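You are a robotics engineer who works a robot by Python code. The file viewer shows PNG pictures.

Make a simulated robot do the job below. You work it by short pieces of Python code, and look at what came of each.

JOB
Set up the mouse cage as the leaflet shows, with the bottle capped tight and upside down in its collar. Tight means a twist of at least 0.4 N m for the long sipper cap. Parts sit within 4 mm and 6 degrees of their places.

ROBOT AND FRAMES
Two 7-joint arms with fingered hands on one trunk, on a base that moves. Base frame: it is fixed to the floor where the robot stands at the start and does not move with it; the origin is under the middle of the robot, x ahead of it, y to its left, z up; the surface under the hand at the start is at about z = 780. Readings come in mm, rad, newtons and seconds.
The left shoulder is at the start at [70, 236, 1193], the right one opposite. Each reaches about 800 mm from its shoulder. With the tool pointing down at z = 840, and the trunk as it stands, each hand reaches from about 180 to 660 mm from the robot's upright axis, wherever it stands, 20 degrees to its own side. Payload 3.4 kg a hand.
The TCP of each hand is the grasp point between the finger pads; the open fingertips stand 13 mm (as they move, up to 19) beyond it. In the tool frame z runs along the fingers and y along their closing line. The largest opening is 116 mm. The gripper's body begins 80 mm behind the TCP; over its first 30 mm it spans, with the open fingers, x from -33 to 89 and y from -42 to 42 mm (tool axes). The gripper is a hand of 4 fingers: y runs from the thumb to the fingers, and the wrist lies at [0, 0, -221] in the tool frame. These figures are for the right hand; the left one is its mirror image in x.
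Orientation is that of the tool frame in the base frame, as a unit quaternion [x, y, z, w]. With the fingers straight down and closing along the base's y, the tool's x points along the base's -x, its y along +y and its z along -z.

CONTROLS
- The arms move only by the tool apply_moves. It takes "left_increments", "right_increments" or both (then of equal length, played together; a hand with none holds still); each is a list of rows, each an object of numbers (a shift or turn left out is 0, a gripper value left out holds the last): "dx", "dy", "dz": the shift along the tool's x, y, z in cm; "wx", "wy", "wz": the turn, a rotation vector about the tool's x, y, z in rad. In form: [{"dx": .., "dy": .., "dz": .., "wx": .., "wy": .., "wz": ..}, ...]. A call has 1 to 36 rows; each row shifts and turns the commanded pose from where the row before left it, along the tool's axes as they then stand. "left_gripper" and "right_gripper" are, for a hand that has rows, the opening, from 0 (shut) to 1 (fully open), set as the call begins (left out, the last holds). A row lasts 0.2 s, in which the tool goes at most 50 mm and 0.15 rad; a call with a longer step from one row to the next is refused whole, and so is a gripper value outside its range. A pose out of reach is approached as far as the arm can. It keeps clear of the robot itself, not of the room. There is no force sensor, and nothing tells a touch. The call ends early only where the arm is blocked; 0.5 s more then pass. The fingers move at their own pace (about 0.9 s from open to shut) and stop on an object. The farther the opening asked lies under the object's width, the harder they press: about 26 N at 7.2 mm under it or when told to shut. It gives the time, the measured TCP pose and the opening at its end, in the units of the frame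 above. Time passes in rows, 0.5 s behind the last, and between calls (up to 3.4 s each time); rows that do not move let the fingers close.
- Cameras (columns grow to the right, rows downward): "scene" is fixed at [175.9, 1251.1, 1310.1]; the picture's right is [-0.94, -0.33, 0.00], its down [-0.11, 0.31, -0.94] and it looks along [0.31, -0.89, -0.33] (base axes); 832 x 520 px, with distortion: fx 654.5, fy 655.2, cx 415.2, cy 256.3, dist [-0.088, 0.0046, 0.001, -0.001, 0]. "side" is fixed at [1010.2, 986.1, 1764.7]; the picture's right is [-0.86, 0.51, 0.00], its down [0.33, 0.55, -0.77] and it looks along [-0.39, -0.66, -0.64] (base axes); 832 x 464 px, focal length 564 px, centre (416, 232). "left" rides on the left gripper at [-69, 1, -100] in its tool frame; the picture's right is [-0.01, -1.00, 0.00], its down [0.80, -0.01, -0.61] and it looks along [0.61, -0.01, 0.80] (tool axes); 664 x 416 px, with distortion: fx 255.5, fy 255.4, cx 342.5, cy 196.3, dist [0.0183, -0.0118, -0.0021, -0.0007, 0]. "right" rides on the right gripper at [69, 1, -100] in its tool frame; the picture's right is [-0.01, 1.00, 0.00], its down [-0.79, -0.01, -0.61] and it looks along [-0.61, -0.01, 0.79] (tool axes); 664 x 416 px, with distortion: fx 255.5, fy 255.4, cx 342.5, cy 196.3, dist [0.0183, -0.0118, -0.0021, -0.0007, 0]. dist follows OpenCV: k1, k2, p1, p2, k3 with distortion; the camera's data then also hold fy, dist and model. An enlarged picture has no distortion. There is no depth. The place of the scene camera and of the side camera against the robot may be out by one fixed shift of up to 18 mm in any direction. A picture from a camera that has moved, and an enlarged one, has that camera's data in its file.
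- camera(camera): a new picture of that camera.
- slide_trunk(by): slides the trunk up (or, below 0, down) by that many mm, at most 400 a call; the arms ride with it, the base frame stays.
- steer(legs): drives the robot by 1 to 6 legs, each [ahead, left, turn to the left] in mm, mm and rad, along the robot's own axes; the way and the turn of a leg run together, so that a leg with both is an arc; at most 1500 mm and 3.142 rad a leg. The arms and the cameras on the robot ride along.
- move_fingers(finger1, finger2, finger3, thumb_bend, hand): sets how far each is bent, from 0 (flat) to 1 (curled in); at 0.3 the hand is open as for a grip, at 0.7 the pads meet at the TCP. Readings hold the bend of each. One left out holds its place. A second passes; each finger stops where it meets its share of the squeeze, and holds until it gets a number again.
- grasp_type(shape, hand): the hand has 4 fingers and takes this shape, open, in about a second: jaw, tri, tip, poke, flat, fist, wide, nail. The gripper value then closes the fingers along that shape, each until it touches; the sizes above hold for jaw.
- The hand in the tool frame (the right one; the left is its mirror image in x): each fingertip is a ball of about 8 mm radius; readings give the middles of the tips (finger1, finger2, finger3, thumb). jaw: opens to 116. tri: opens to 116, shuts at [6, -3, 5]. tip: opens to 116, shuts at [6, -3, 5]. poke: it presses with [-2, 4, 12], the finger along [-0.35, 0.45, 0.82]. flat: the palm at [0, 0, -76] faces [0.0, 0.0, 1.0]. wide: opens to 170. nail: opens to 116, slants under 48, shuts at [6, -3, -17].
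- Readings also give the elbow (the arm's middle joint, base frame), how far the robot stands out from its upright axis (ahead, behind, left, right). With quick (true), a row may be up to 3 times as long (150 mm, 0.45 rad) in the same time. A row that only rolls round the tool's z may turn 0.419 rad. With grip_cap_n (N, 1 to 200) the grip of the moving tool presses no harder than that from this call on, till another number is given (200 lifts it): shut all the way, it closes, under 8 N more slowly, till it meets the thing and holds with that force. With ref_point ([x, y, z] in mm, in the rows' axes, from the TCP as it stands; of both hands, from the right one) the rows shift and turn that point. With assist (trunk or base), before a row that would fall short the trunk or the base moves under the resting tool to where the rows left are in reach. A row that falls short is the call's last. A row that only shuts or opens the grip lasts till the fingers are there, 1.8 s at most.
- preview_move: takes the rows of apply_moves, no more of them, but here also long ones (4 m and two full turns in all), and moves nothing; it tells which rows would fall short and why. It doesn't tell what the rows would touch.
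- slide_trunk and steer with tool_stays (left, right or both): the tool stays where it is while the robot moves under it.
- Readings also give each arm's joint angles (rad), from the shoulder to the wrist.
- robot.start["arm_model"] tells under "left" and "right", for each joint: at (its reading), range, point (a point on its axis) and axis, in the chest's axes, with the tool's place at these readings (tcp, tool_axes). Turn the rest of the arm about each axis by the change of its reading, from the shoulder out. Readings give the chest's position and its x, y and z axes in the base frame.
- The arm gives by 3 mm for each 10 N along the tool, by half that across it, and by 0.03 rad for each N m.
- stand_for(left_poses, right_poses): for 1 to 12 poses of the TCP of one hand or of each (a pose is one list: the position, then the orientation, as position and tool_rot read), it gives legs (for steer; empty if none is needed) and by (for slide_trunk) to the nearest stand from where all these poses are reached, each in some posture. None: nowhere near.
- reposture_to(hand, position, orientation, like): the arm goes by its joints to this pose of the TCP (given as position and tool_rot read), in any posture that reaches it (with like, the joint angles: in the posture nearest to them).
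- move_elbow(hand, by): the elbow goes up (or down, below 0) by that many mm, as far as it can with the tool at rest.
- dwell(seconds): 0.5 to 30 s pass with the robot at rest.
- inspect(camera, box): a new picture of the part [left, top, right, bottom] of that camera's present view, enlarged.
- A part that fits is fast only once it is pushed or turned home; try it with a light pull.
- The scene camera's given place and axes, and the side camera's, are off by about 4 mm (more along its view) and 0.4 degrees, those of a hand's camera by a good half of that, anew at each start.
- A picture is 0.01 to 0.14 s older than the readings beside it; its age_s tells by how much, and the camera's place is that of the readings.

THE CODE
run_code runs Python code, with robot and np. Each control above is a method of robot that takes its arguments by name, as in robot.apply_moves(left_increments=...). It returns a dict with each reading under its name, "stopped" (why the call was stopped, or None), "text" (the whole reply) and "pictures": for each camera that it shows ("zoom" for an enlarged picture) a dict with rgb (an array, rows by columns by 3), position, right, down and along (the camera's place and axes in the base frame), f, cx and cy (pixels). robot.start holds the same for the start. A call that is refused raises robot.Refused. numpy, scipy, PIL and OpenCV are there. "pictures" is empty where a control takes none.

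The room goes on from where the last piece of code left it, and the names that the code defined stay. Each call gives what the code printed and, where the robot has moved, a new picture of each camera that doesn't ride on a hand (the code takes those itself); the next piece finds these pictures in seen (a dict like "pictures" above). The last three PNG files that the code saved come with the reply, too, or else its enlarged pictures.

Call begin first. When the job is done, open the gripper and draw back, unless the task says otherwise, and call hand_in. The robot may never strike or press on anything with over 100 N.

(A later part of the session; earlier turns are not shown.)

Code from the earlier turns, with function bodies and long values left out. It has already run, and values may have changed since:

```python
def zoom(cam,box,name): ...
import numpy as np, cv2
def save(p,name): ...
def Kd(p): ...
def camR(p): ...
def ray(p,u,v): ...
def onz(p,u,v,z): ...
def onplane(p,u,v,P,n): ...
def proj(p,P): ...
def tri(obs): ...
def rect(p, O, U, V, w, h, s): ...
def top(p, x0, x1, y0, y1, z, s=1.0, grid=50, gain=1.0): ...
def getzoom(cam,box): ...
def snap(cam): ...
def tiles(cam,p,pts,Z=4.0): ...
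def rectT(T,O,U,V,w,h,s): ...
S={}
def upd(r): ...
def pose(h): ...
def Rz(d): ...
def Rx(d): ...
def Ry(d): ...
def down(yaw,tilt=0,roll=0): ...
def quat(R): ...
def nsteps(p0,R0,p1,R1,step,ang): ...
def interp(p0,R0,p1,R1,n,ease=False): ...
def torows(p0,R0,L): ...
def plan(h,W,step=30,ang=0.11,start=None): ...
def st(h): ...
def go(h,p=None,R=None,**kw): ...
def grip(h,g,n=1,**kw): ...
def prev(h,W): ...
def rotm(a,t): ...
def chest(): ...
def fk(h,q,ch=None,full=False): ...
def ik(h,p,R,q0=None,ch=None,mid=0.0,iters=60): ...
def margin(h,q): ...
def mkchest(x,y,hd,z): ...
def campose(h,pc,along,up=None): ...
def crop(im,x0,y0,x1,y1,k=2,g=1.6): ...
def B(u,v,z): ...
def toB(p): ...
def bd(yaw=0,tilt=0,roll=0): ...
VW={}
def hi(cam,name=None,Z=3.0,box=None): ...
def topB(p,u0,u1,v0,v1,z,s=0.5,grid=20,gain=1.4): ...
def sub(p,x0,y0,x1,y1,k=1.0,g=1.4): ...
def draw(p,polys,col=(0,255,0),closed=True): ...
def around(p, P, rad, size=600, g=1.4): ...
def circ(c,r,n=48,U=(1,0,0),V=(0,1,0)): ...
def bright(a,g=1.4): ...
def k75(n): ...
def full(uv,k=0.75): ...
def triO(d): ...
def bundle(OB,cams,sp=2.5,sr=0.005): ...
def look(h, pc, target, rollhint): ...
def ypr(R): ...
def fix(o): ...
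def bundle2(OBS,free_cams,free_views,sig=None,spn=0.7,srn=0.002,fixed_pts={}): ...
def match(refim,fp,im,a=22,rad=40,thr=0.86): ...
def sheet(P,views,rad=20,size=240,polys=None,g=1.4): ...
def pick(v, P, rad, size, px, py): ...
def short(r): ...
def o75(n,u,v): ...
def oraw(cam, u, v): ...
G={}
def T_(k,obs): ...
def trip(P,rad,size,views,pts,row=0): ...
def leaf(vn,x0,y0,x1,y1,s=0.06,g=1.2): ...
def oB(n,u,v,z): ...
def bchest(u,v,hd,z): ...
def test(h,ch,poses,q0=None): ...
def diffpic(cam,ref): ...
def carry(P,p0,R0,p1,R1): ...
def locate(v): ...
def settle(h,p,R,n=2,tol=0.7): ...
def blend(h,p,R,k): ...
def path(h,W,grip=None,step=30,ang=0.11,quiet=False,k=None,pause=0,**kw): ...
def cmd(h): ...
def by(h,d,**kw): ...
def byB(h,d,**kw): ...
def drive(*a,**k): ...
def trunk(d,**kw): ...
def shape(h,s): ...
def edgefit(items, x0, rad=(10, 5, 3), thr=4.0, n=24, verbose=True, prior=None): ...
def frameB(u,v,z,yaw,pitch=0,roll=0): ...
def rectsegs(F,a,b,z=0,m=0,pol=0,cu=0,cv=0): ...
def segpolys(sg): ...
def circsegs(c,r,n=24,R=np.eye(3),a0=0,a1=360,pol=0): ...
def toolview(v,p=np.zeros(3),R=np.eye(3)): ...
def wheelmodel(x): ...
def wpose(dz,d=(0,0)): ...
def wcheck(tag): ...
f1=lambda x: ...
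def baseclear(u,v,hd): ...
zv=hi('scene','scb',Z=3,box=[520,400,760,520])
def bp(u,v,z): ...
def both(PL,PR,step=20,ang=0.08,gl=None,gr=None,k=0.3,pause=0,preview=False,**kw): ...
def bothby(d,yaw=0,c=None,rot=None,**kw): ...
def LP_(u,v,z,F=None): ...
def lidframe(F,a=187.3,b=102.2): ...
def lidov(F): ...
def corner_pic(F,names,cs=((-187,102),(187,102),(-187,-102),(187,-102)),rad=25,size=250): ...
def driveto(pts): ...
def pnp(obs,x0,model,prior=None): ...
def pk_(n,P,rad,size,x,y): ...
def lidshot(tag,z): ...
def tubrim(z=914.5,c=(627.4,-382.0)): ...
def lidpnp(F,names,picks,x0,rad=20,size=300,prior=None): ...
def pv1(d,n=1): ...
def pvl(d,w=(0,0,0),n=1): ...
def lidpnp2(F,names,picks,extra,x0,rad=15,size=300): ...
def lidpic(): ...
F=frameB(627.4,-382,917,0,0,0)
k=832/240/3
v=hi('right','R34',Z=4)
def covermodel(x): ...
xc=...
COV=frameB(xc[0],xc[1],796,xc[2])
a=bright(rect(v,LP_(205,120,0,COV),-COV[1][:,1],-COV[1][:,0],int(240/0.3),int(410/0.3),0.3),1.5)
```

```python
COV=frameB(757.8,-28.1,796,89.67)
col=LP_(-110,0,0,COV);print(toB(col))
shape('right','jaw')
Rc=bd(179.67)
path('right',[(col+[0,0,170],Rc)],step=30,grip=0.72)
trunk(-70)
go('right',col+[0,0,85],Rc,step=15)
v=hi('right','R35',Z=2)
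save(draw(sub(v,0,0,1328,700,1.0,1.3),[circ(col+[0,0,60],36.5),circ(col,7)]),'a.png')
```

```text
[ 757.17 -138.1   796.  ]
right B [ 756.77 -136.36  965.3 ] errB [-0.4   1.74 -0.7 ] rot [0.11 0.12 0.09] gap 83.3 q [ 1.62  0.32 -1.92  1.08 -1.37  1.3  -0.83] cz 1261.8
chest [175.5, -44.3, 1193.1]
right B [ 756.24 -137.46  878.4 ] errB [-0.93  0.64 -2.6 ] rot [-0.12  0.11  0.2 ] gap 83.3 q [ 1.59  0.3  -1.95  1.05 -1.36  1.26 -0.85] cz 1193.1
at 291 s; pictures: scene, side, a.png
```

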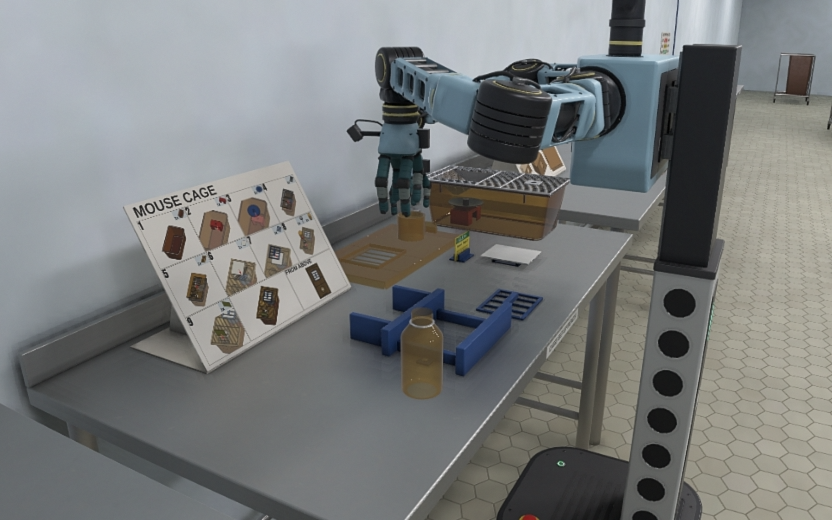

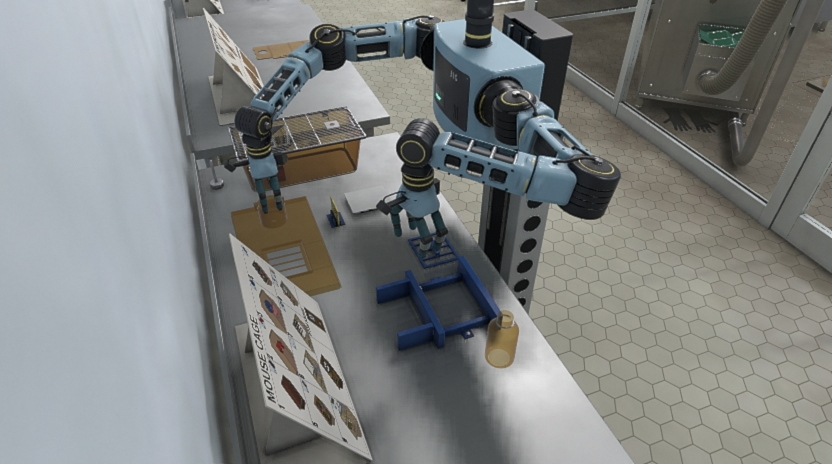

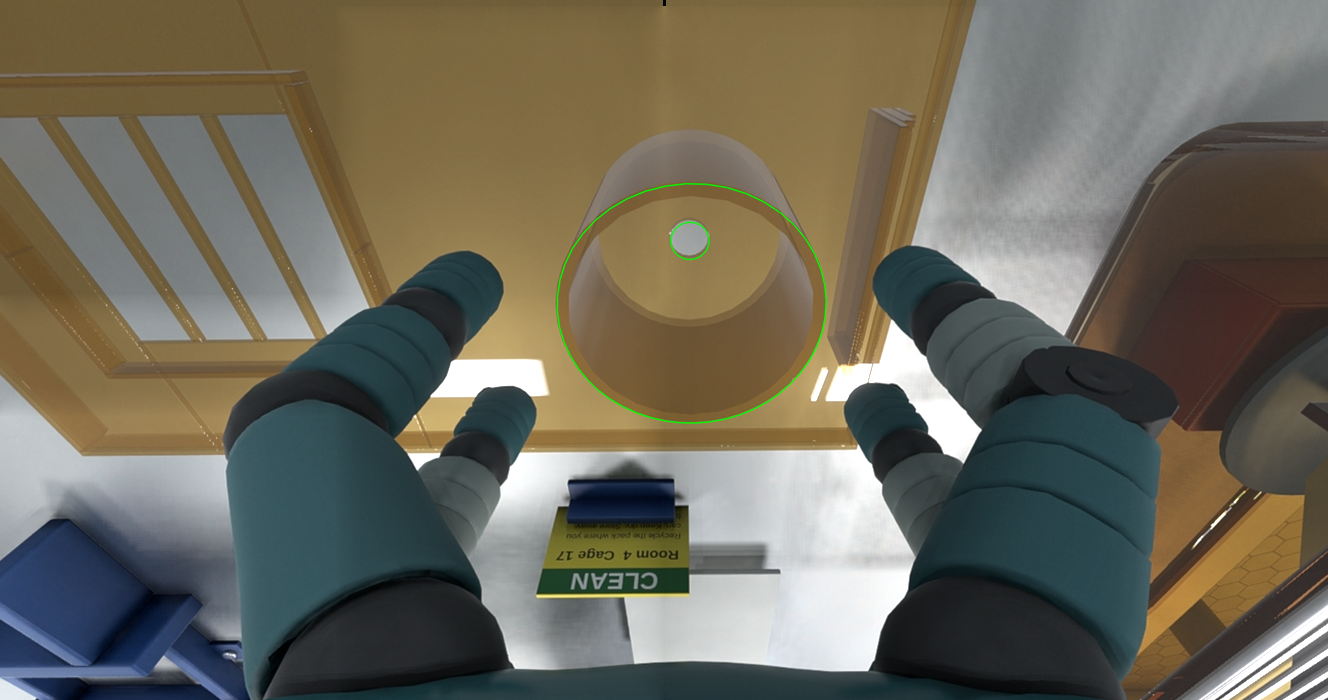

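```python
go('right',col+[0,0,45],Rc,step=10)
grip('right',0,n=2,grip_cap_n=200);print(S['right_fingertips'])
pC,RC=pose('right')
hi('right','R36',Z=2)
by('right',[0,0,20],step=4,k=0)
hi('right','R37',Z=2)
def covoutline(F,z=0): return [[LP_(192,107,z,F),LP_(-192,107,z,F),LP_(-192,-107,z,F),LP_(192,-107,z,F)]]
F=(COV[0]+[0,0,20],COV[1])
hi('scene','sc',Z=5,box=[300,180,480,300])
save(np.vstack([draw(sub(VW[n],0,0,1328,560,0.9,1.3),covoutline(f)+[circ(LP_(-110,0,60,f),36.5),circ(LP_(-110,0,0,f),7)])['rgb'] for n,f in(('R36',COV),('R37',F))]),'a.png')
save(draw(around(VW['sc'],F[0],200,1200,1.6),covoutline(F),(255,0,0))['rgb'][300:900],'b.png')
```

```text
right B [ 757.81 -138.42  838.5 ] errB [ 0.64 -0.32 -2.5 ] rot [-0.12  0.11  0.2 ] gap 83.3 q [ 1.51  0.26 -1.96  0.98 -1.39  1.2  -0.87] cz 1193.1
right p [ 726.9 -255.4  838.4] ypr [170.82  -0.2    0.36] gap 55.4 q [ 1.51  0.26 -1.96  0.97 -1.39  1.21 -0.87] bend [0.51, 0.5, 0.5, 0.51] chestz 1193.0
[[18.6, 35.2, 5.0], [-19.3, 37.5, 5.5], [-18.8, -36.5, 5.6], [18.8, -34.6, 4.2]]
right B [ 757.21 -138.52  859.9 ] errB [-0.14 -0.32 -0.35] rot [-0.2   0.07  0.03] gap 55.4 q [ 1.55  0.28 -1.95  1.02 -1.38  1.24 -0.85] cz 1193.0
at 295 s; pictures: scene, side, a.png, b.png
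```

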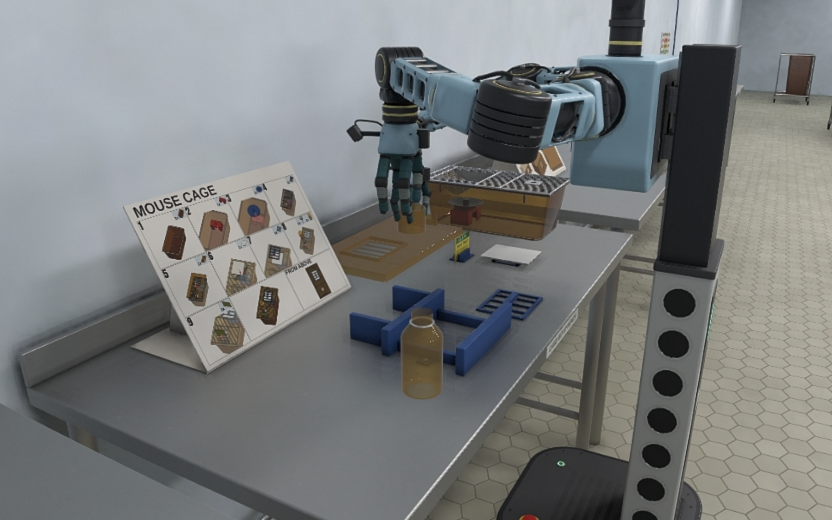

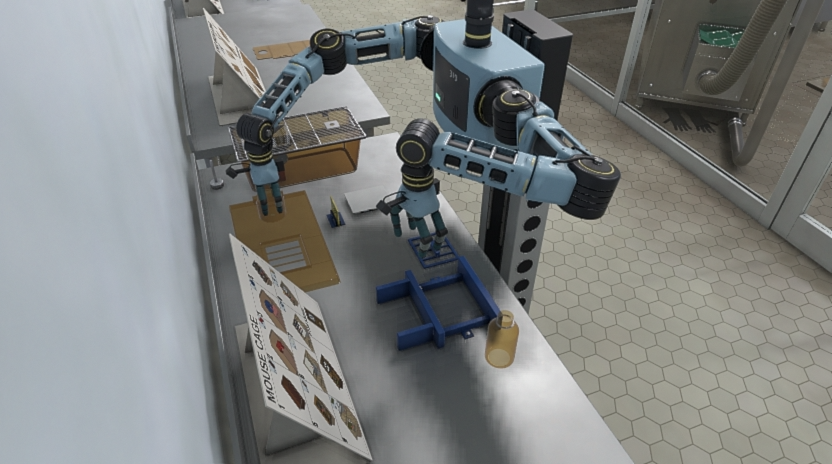

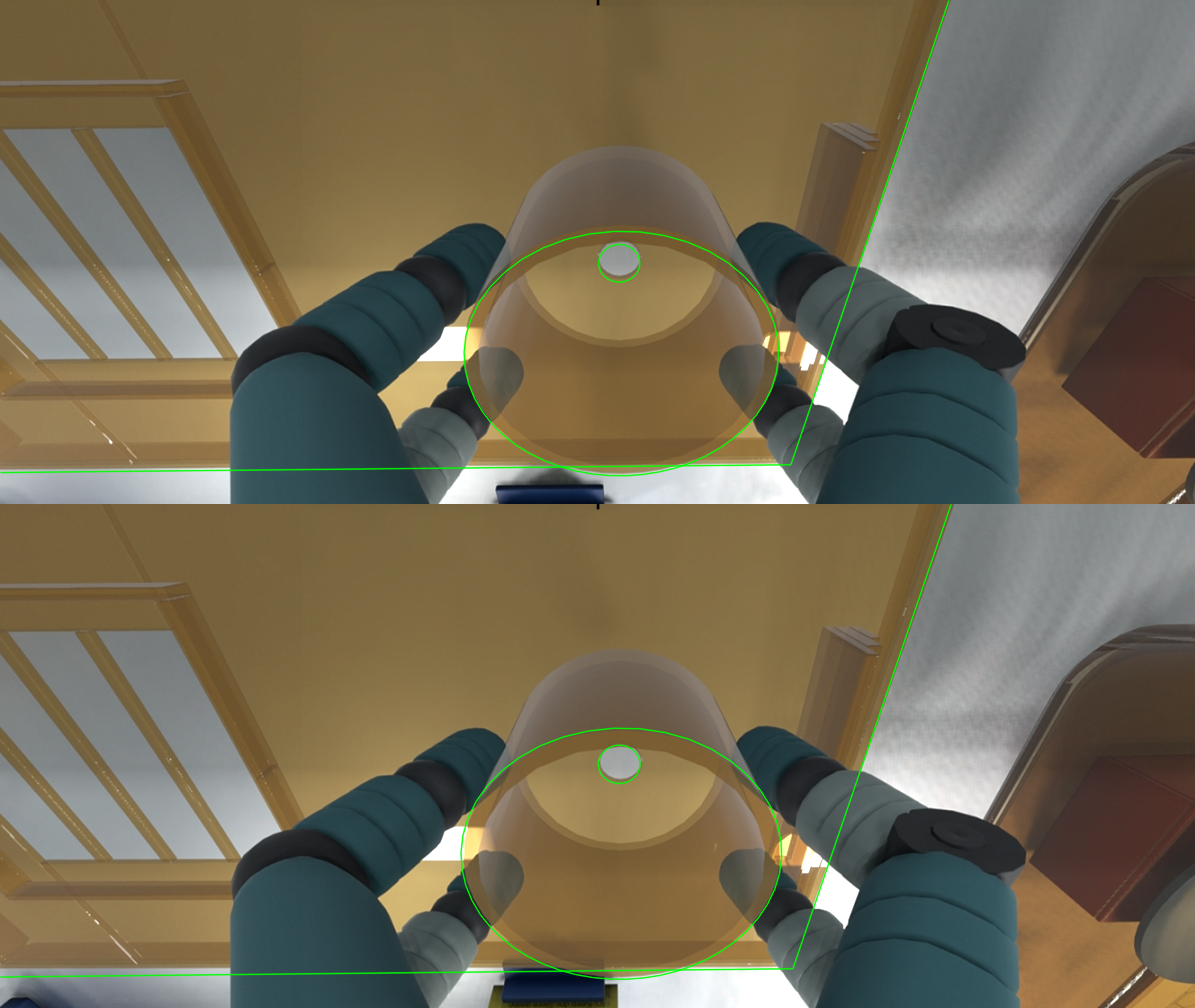

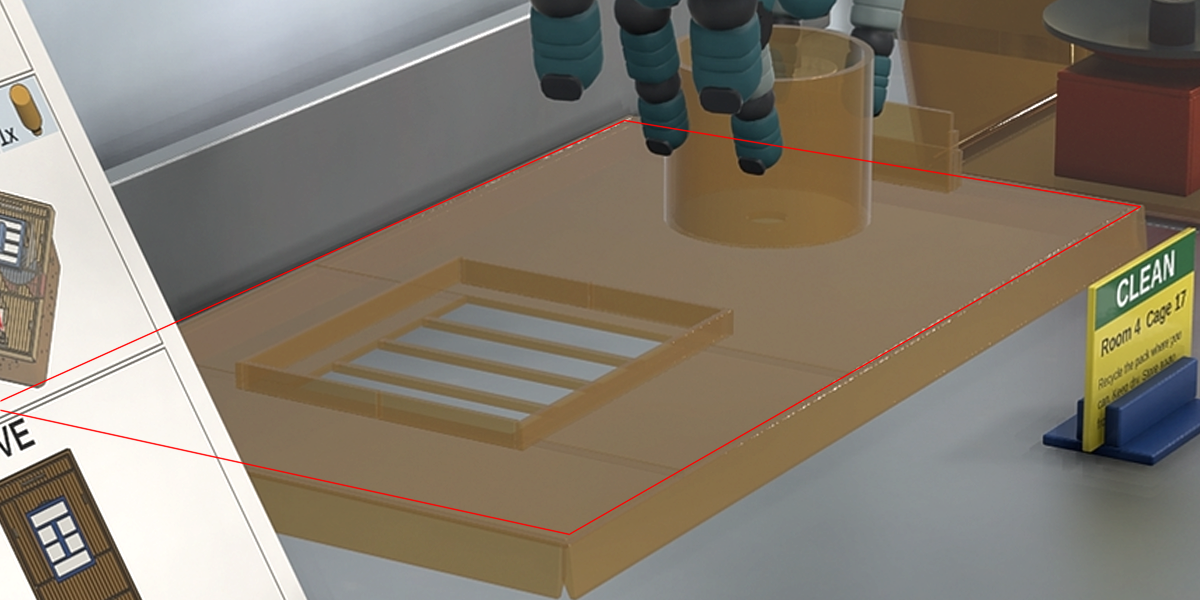

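```python
cT=RC.T@(COV[0]-pC);cR=RC.T@COV[1]
def covF():
    p,R=cmd('right');return (p+R@cT,R@cR)
def covpose(u,v,z,yaw=0,pitch=0,roll=0):
    F=frameB(u,v,z,yaw,pitch,roll);R=F[1]@cR.T;return F[0]-R@cT,R
byB('right',[0,-15,60],step=12)
trunk(110)
p,R=cmd('right');print(toB(p))
W=[(B(620,-260,1030),R),(B(530,-300,1030),bd(160)),covpose(627,-382,985)]
prev('right',W)
```

```text
right B [ 756.77 -154.18  918.8 ] errB [-0.59 -0.99 -1.45] rot [-0.09  0.07  0.03] gap 55.4 q [ 1.66  0.37 -1.91  1.12 -1.36  1.33 -0.85] cz 1193.0
chest [176.3, -45.8, 1297.8]
[ 756.98 -152.93 1029.1 ]
every row is in reach
right fingertips at the last pose, as now bent (base frame): [[412.0, -472.0, 1022.0], [417.0, -434.0, 1023.0], [490.0, -446.0, 1022.0], [482.0, -483.0, 1023.0]]
at 299 s; pictures: scene, side
```

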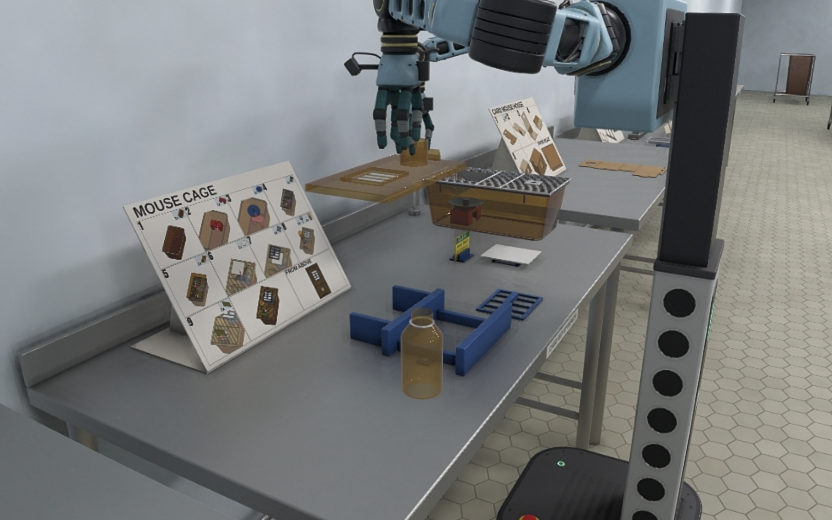

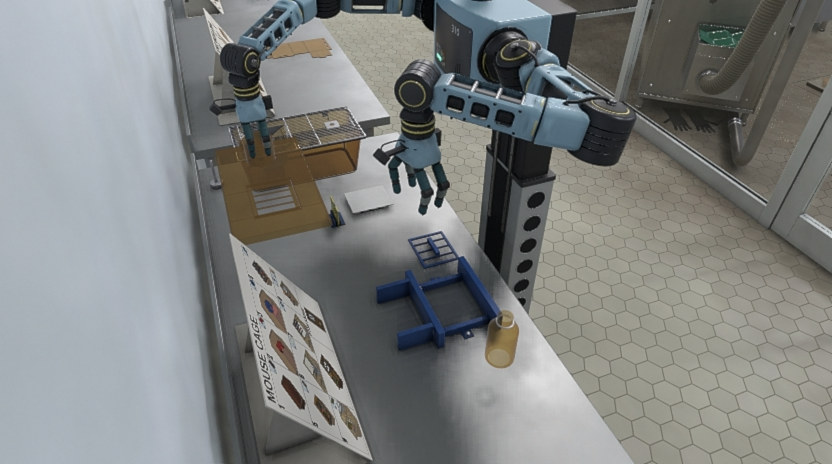

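```python
path('right',W,step=15,ang=0.06)
go('right',*covpose(627,-382,960),step=8)
# left camera: look down on the far left corner region
WL=[(B(600,100,1100),bd(60,0)),(B(740,-130,1010),bd(80,-10))]
prev('left',WL)
hi('scene','sc',Z=5,box=[400,110,600,230]);hi('side','sd',Z=5,box=[210,70,390,180])
F=covF();print(toB(F[0]))
c=B(627,-382,940)
save(np.vstack([draw(around(VW['sc'],c,240,1400,1.6),covoutline(F),(255,0,0))['rgb'][430:900],draw(around(VW['sd'],c,240,1400,1.4),covoutline(F),(255,0,0))['rgb'][350:1000]]),'a.png')
```

```text
right B [ 518.2  -381.74 1028.6 ] errB [0.98 1.12 1.2 ] rot [ 0.17  0.07 -0.08] gap 55.4 q [ 1.82  1.66 -1.98  2.25 -1.68  1.46  0.59] cz 1297.4
right B [ 516.75 -382.18 1001.1 ] errB [-0.47  0.68 -1.3 ] rot [ 0.17  0.07 -0.08] gap 55.3 q [ 1.77  1.65 -2.02  2.23 -1.73  1.38  0.6 ] cz 1297.4
left hand would fall short: row 2 (row 2: joint 2 at its end (1 is at the shoulder); short by 46.0 mm and 0.07 rad; no clear posture reaches the last pose from here; it does with the base 71.0 mm ahead and -71.0 to the left; it does with the tool turned by [-0.175, -0.489, -0.087] rad about the base axes; with assist the robot looks for a place from which the rows are in reach)
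left fingertips at the last pose, as now bent (base frame): [[678.0, -212.0, 1009.0], [665.0, -247.0, 1002.0], [741.0, -274.0, 1002.0], [753.0, -238.0, 1009.0]]
[ 626.84 -381.8   959.57]
at 311 s; pictures: scene, side, a.png
```

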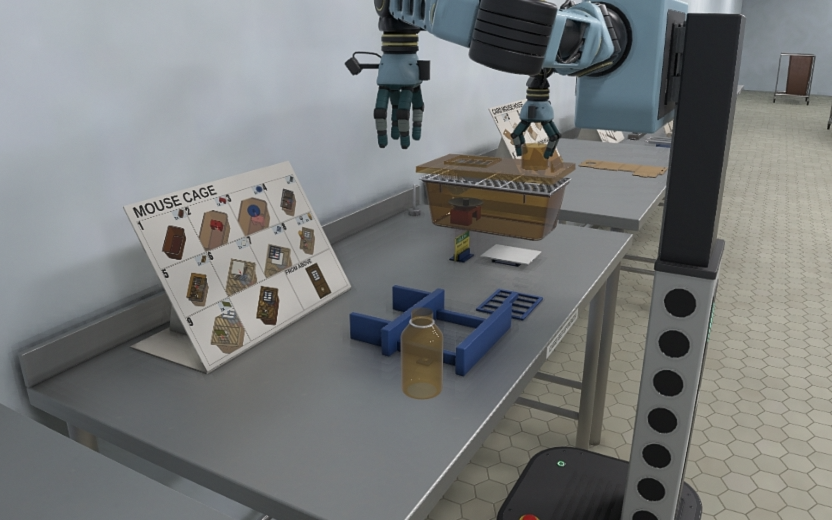

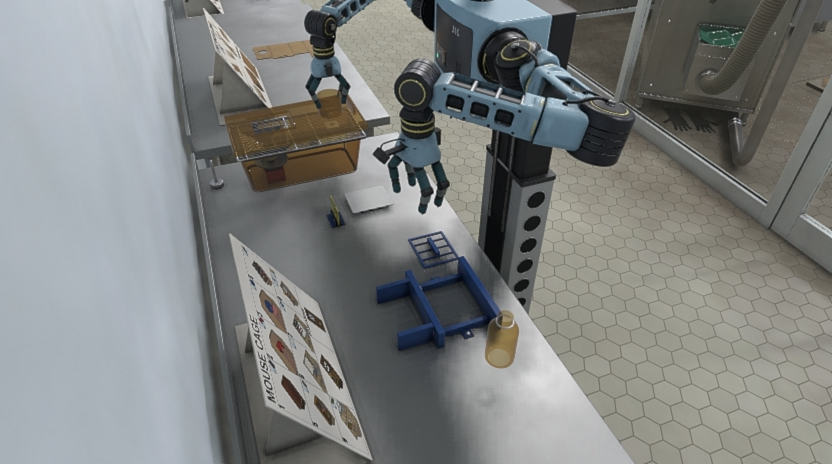

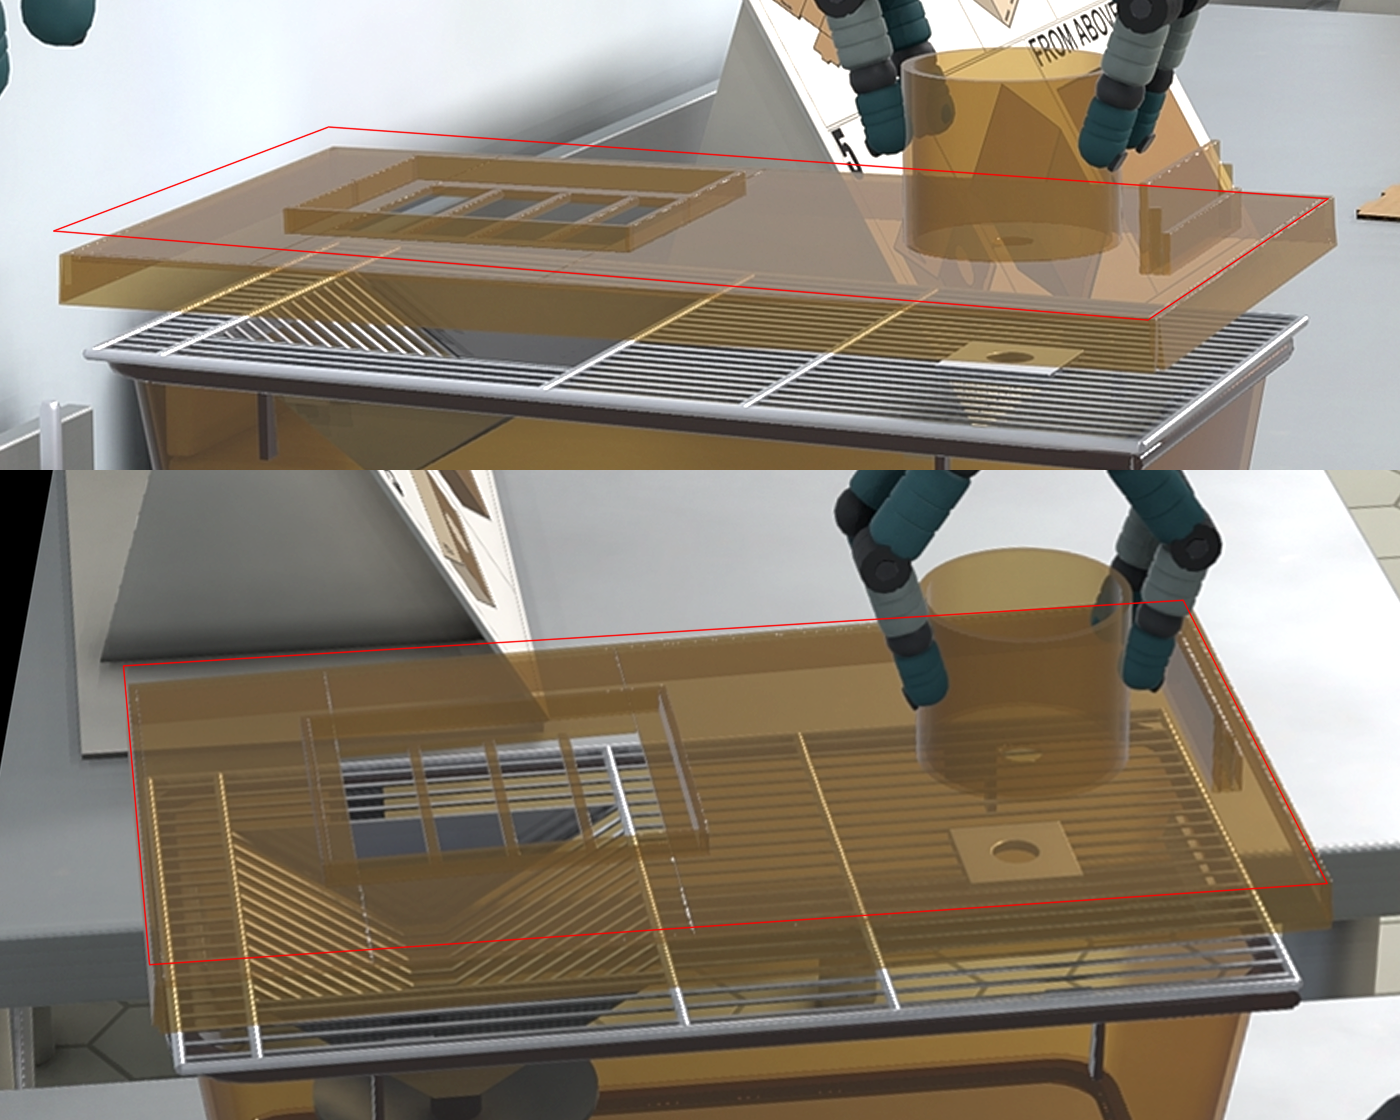

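```python
shape('left','wide')
WL=[(B(600,100,1120),bd(-40,-10)),(B(680,-200,1060),bd(-85,-35))]
r=prev('left',WL)
if 'every row' in r['text']:
    path('left',WL,step=30)
    v=hi('left','La',Z=3)
    save(draw(draw(sub(v,0,0,1992,1060,0.8,1.3),covoutline(F)),lidframe(frameB(626.1,-381.5,917,0.45)),(255,0,0)),'a.png')
```

```text
every row is in reach
left fingertips at the last pose, as now bent (base frame): [[731.0, -318.0, 1081.0], [733.0, -287.0, 1059.0], [547.0, -274.0, 1059.0], [544.0, -304.0, 1082.0]]
left B [ 677.99 -199.94 1059.4 ] errB [-2.01  0.06 -0.6 ] rot [0.09 0.1  0.03] gap 166.9 q [ 1.19 -0.01 -1.22  1.2  -1.83  1.17 -1.98] cz 1296.6
at 317 s; pictures: scene, side, a.png
```

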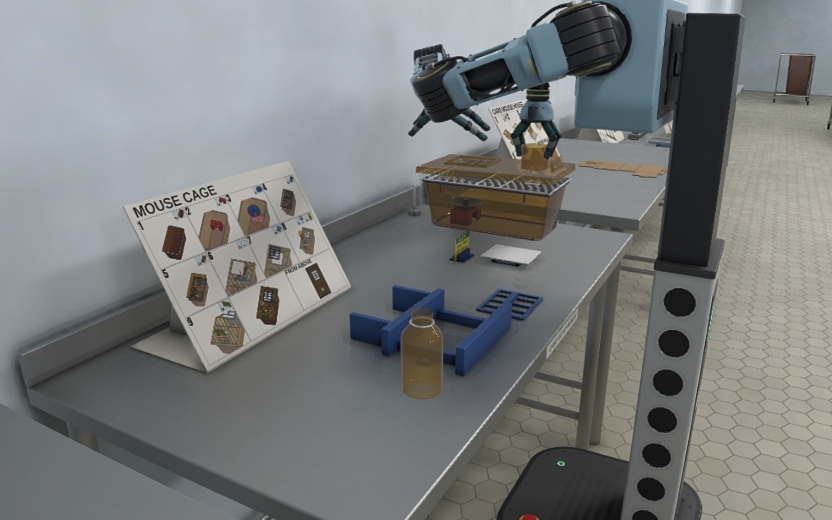

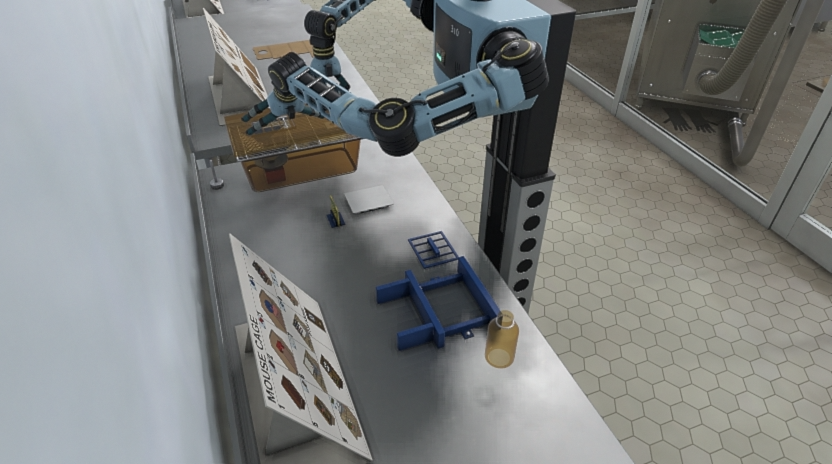

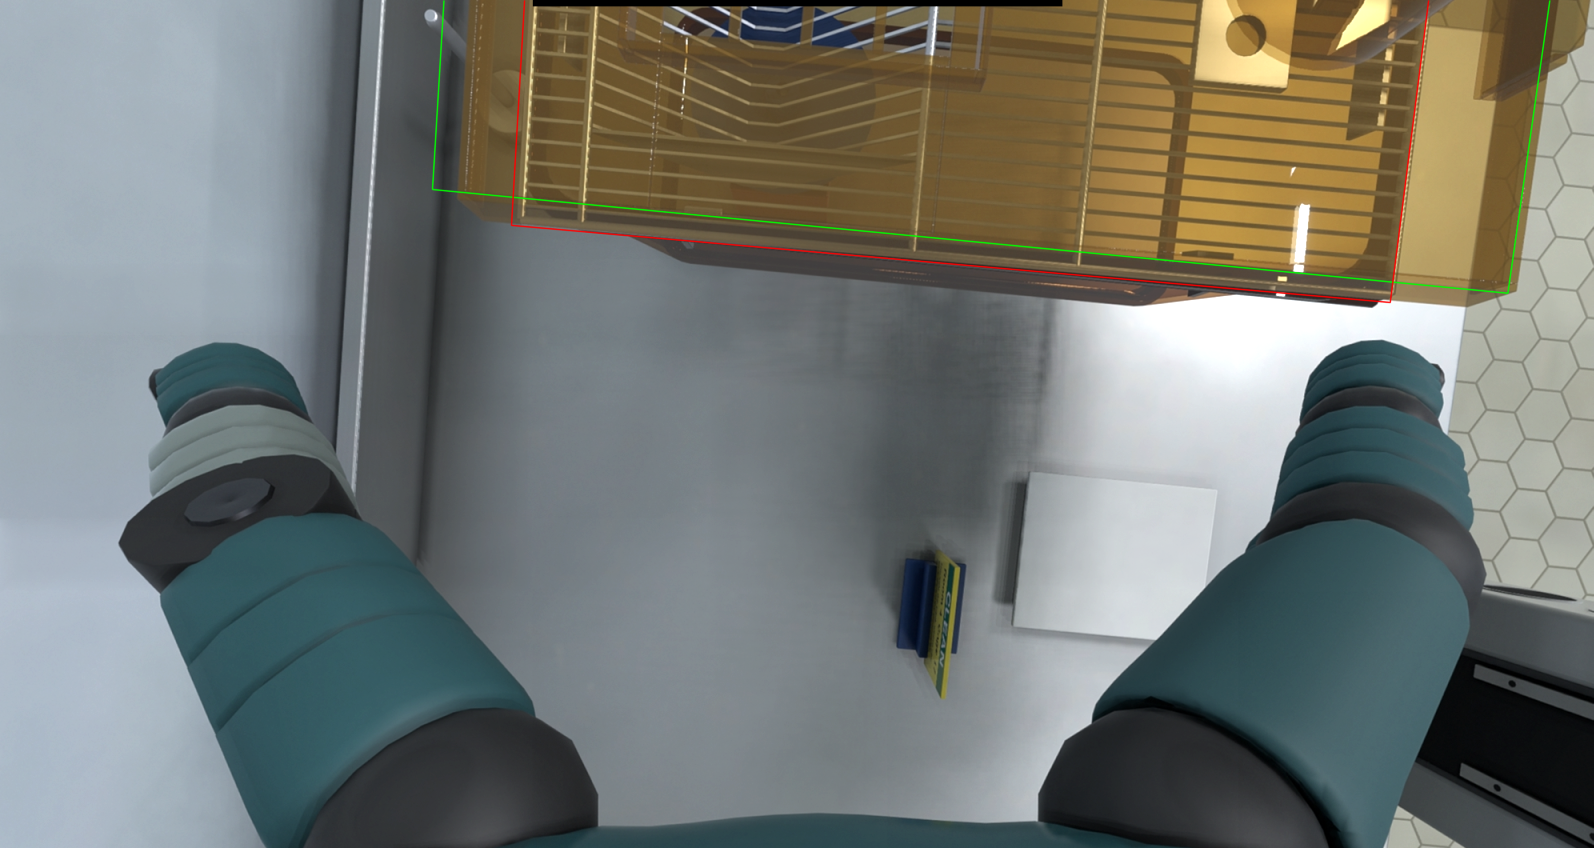

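```python
WL=[(B(680,-268,1080),bd(-90,-40))]
r=prev('left',WL)
if 'every row' in r['text']: path('left',WL,step=20)
def covfit(x0,show=True):
    vl=hi('left','La',Z=4,box=[120,20,640,260]);vs=hi('scene','sc',Z=6,box=[405,135,590,221]);vr=hi('right','Ra',Z=3)
    def P(x): F=frameB(*x);return lambda u,v,z:F[0]+F[1]@np.array([u,v,z])
    def ms(x):
        f=P(x);return [(f(190,107,0),f(60,107,0),0),(f(190,107,-16.3),f(-190,107,-16.3),0),(f(192,107,-2),f(192,107,-15),0),(f(192,104,0),f(192,-104,0),0),(f(190,-107,0),f(100,-107,0),0),(f(-192,-107,-2),f(-192,-107,-15),0),(f(-192,100,-16.3),f(-192,-104,-16.3),0)]
    def ml(x):
        f=P(x);return [(f(190,107,0),f(-190,107,0),0),(f(192,104,0),f(192,10,0),0),(f(-192,104,0),f(-192,50,0),0)]
    x=edgefit([(vs,ms),(vl,ml)],x0,rad=(8,5,3),thr=2.0)
    if show:
        F=frameB(*x)
        save(draw(around(vs,B(627,-382,935),225,1700,1.6),segpolys(ms(x)),(255,0,0))['rgb'][620:1080],'a.png')
        save(draw(draw(sub(vl,0,0,2080,960,0.85,1.4),segpolys(ml(x))),tubrim(),(255,0,0)),'b.png')
    return x
xc=covfit([625.2,-381.8,956.2,0,1.1,0])
```

```text
every row is in reach
left fingertips at the last pose, as now bent (base frame): [[721.0, -392.0, 1104.0], [726.0, -362.0, 1080.0], [540.0, -332.0, 1079.0], [539.0, -364.0, 1102.0]]
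left B [ 678.04 -266.36 1080.9 ] errB [-1.96  1.64  0.9 ] rot [ 0.16  0.15 -0.07] gap 166.9 q [ 1.25 -0.27 -1.17  0.85 -1.74  1.12 -2.2 ] cz 1296.6
fit [ 624.02 -380.21  954.74   -0.31    1.15    0.05] n [147, 43] med 0.5619920504433226
at 319 s; pictures: scene, side, a.png, b.png
```

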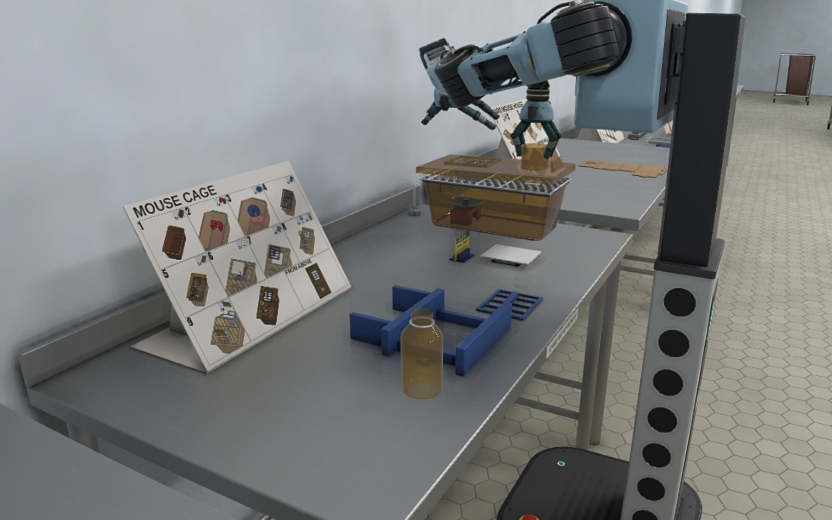

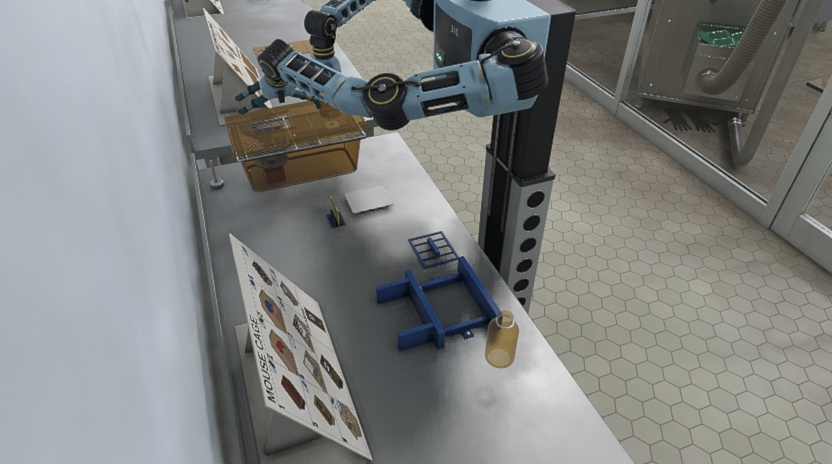

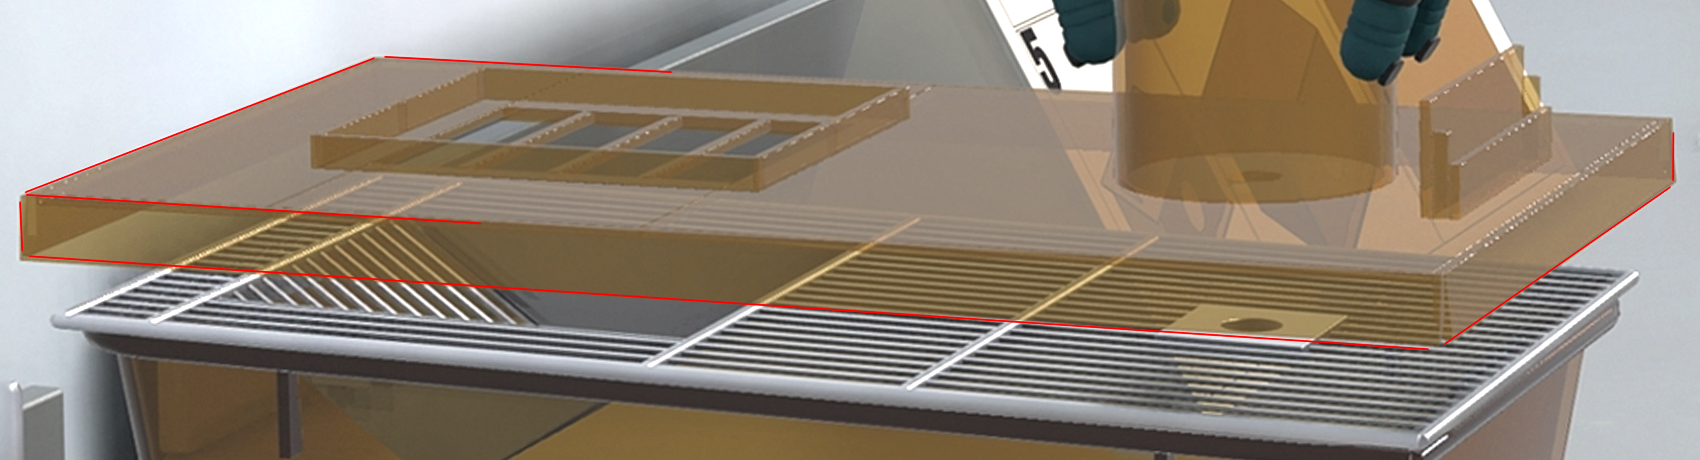

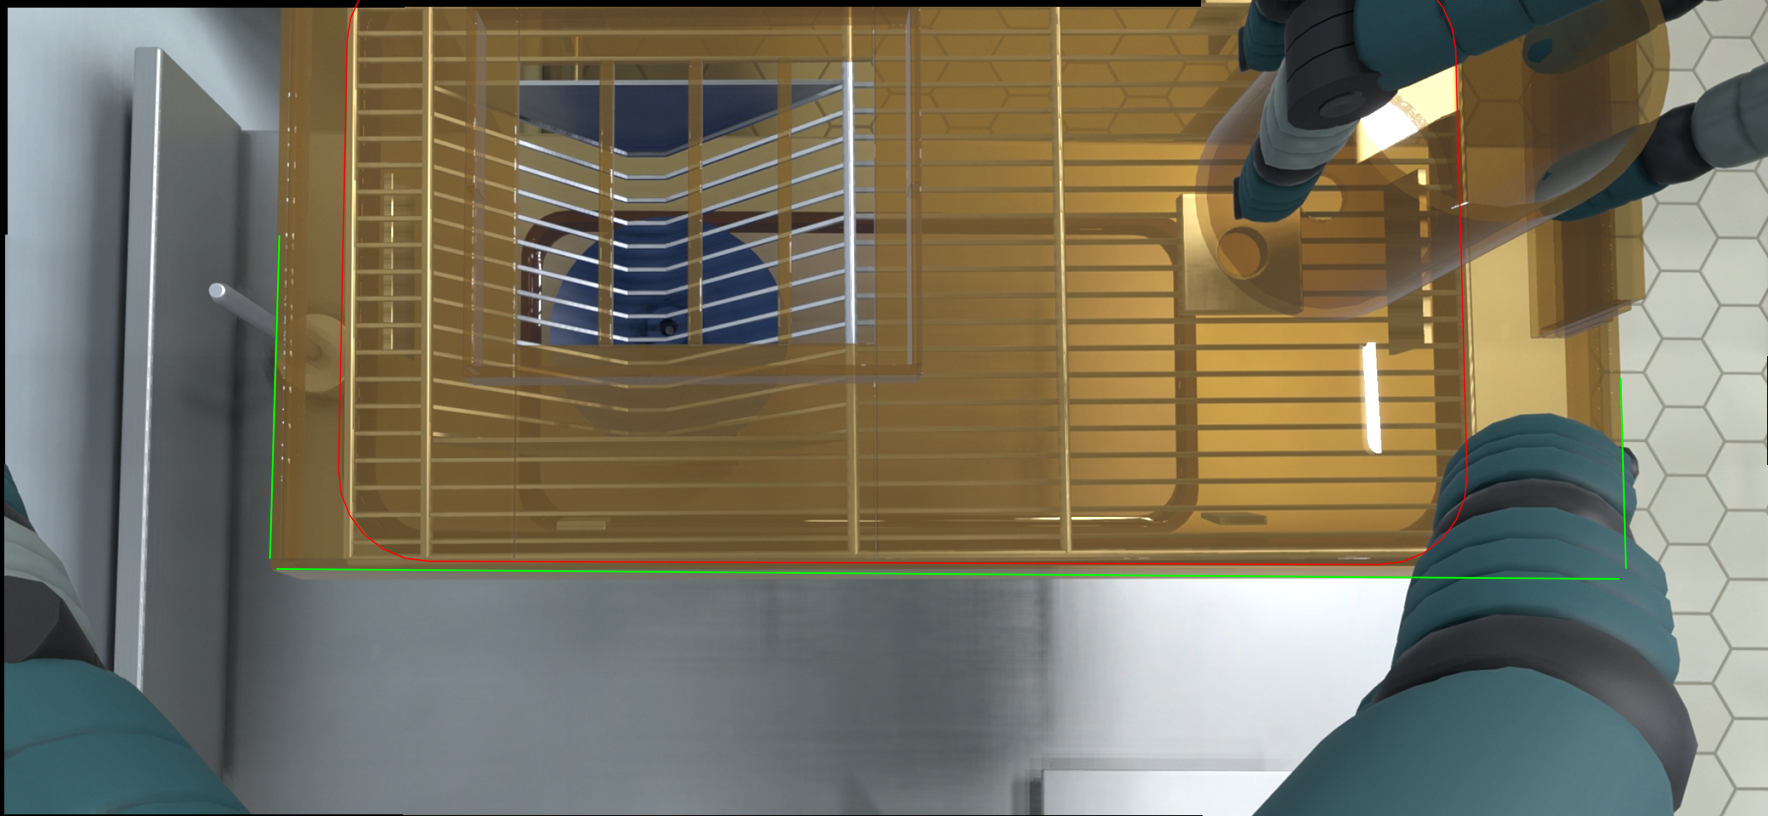

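```python
def covfit(x0,new=True,show=True):
    if new: hi('left','La',Z=4,box=[120,20,640,260]);hi('scene','sc',Z=6,box=[405,135,590,221])
    vl,vs=VW['La'],VW['sc']
    def P(x): F=frameB(*x);return lambda u,v,z:F[0]+F[1]@np.array([u,v,z])
    def ms(x):
        f=P(x);return [(f(190,107,0),f(60,107,0),0),(f(190,107,-16.3),f(-190,107,-16.3),0),(f(192,107,-2),f(192,107,-15),0),(f(192,104,0),f(192,-104,0),0),(f(190,-107,0),f(100,-107,0),0),(f(-192,-107,-2),f(-192,-107,-15),0),(f(-192,100,-16.3),f(-192,-104,-16.3),0)]
    def ml(x):
        f=P(x);return [(f(190,107,-16.3),f(-150,107,-16.3),0),(f(192,104,0),f(192,10,0),0),(f(-192,70,0),f(-192,40,0),0)]
    x=edgefit([(vs,ms),(vl,ml)],x0,rad=(8,5,3),thr=2.0)
    if show:
        save(draw(around(vs,B(627,-382,930),225,1700,1.6),segpolys(ms(x)),(255,0,0))['rgb'][620:1080],'a.png')
        F=frameB(*x)
        pol=covoutline(F,-16.3)
        ims=[draw(draw(around(vl,B(u_,-278,917),22,500,1.5),pol),tubrim(),(255,0,0))['rgb'] for u_ in(800,627,490)]
        save(np.hstack(ims),'b.png')
    return x
xc=covfit([624.5,-381,954.7,0.1,1.15,0],new=False)
print(toB(VW['La']['position']))
```

```text
fit [ 623.92 -379.78  954.72   -0.21    1.09    0.08] n [152, 62] med 0.49790675456528677
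[ 679.2  -256.93 1200.43]
at 319 s; pictures: a.png, b.png
```

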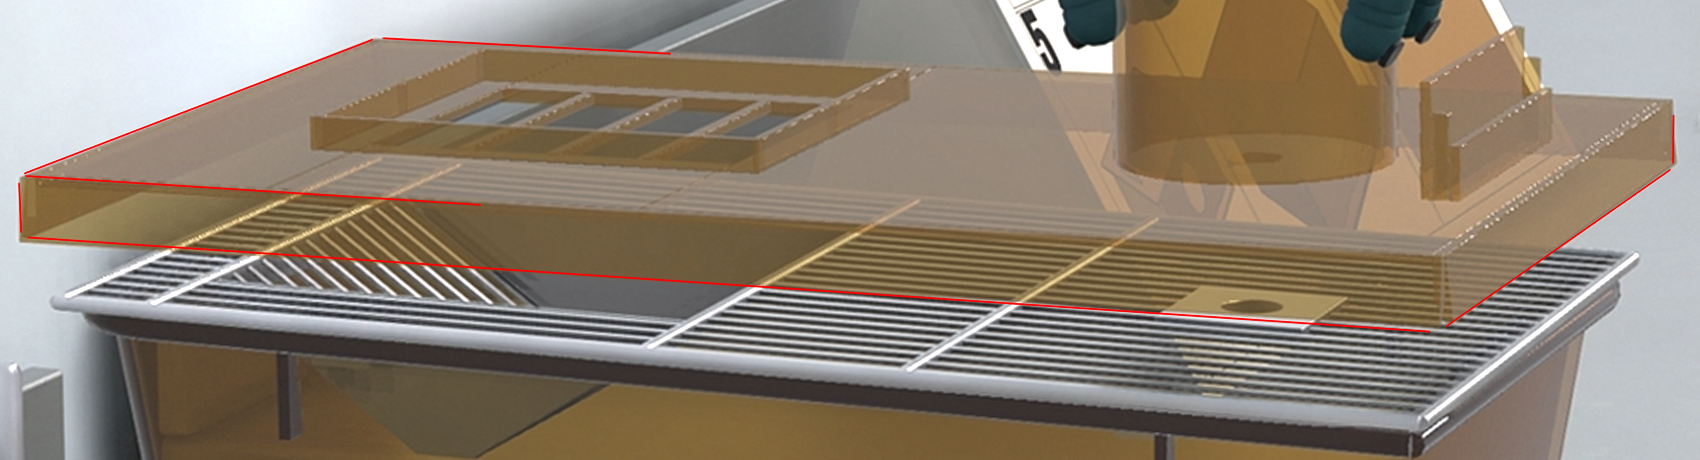

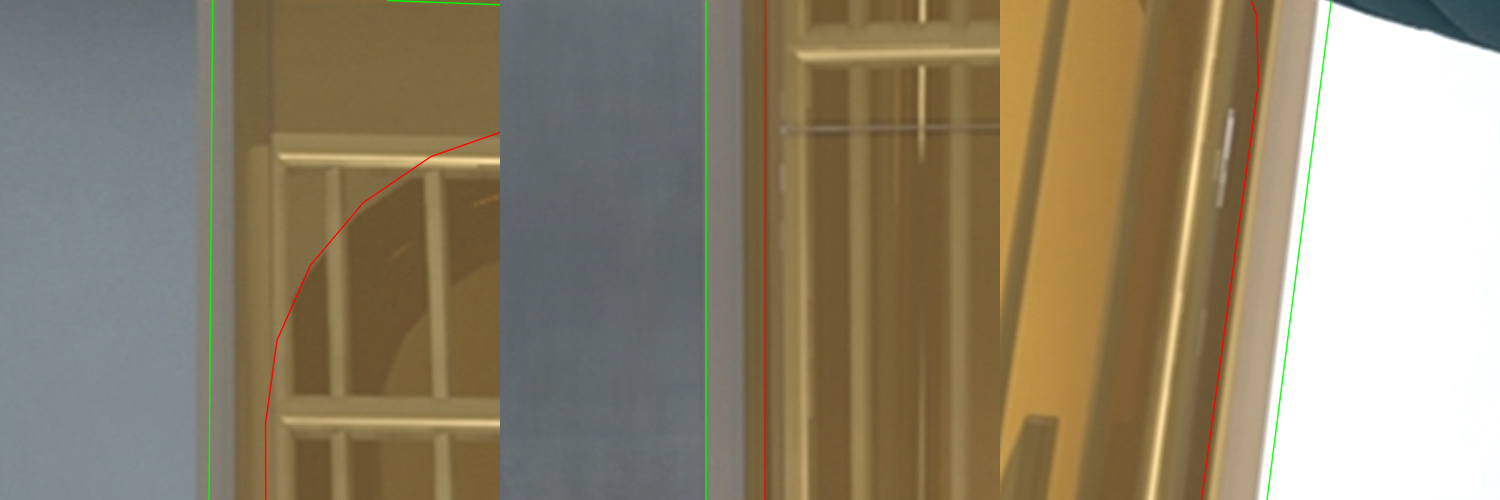

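```python
def rebase(x):
    global cT,cR
    F=frameB(*x);p,R=cmd('right');cT=R.T@(F[0]-p);cR=R.T@F[1]
rebase([623.9,-379.7,954.7,0.18,1.1,0.05])
go('right',*covpose(626.7,-381.8,940,0.25,0,0),step=4,ang=0.01,k=0,pause=1)
xc=covfit([626.7,-381.8,940,0.1,0,0])
```

```text
right B [ 519.03 -384.44  985.3 ] errB [0.04 0.4  0.05] rot [ 0.26  0.02 -0.12] gap 55.4 q [ 1.73  1.65 -2.04  2.23 -1.78  1.32  0.61] cz 1296.6
fit [ 627.14 -381.85  940.46    0.21   -0.15    0.67] n [141, 61] med 0.6631966879374029
at 322 s; pictures: scene, side, a.png, b.png
```

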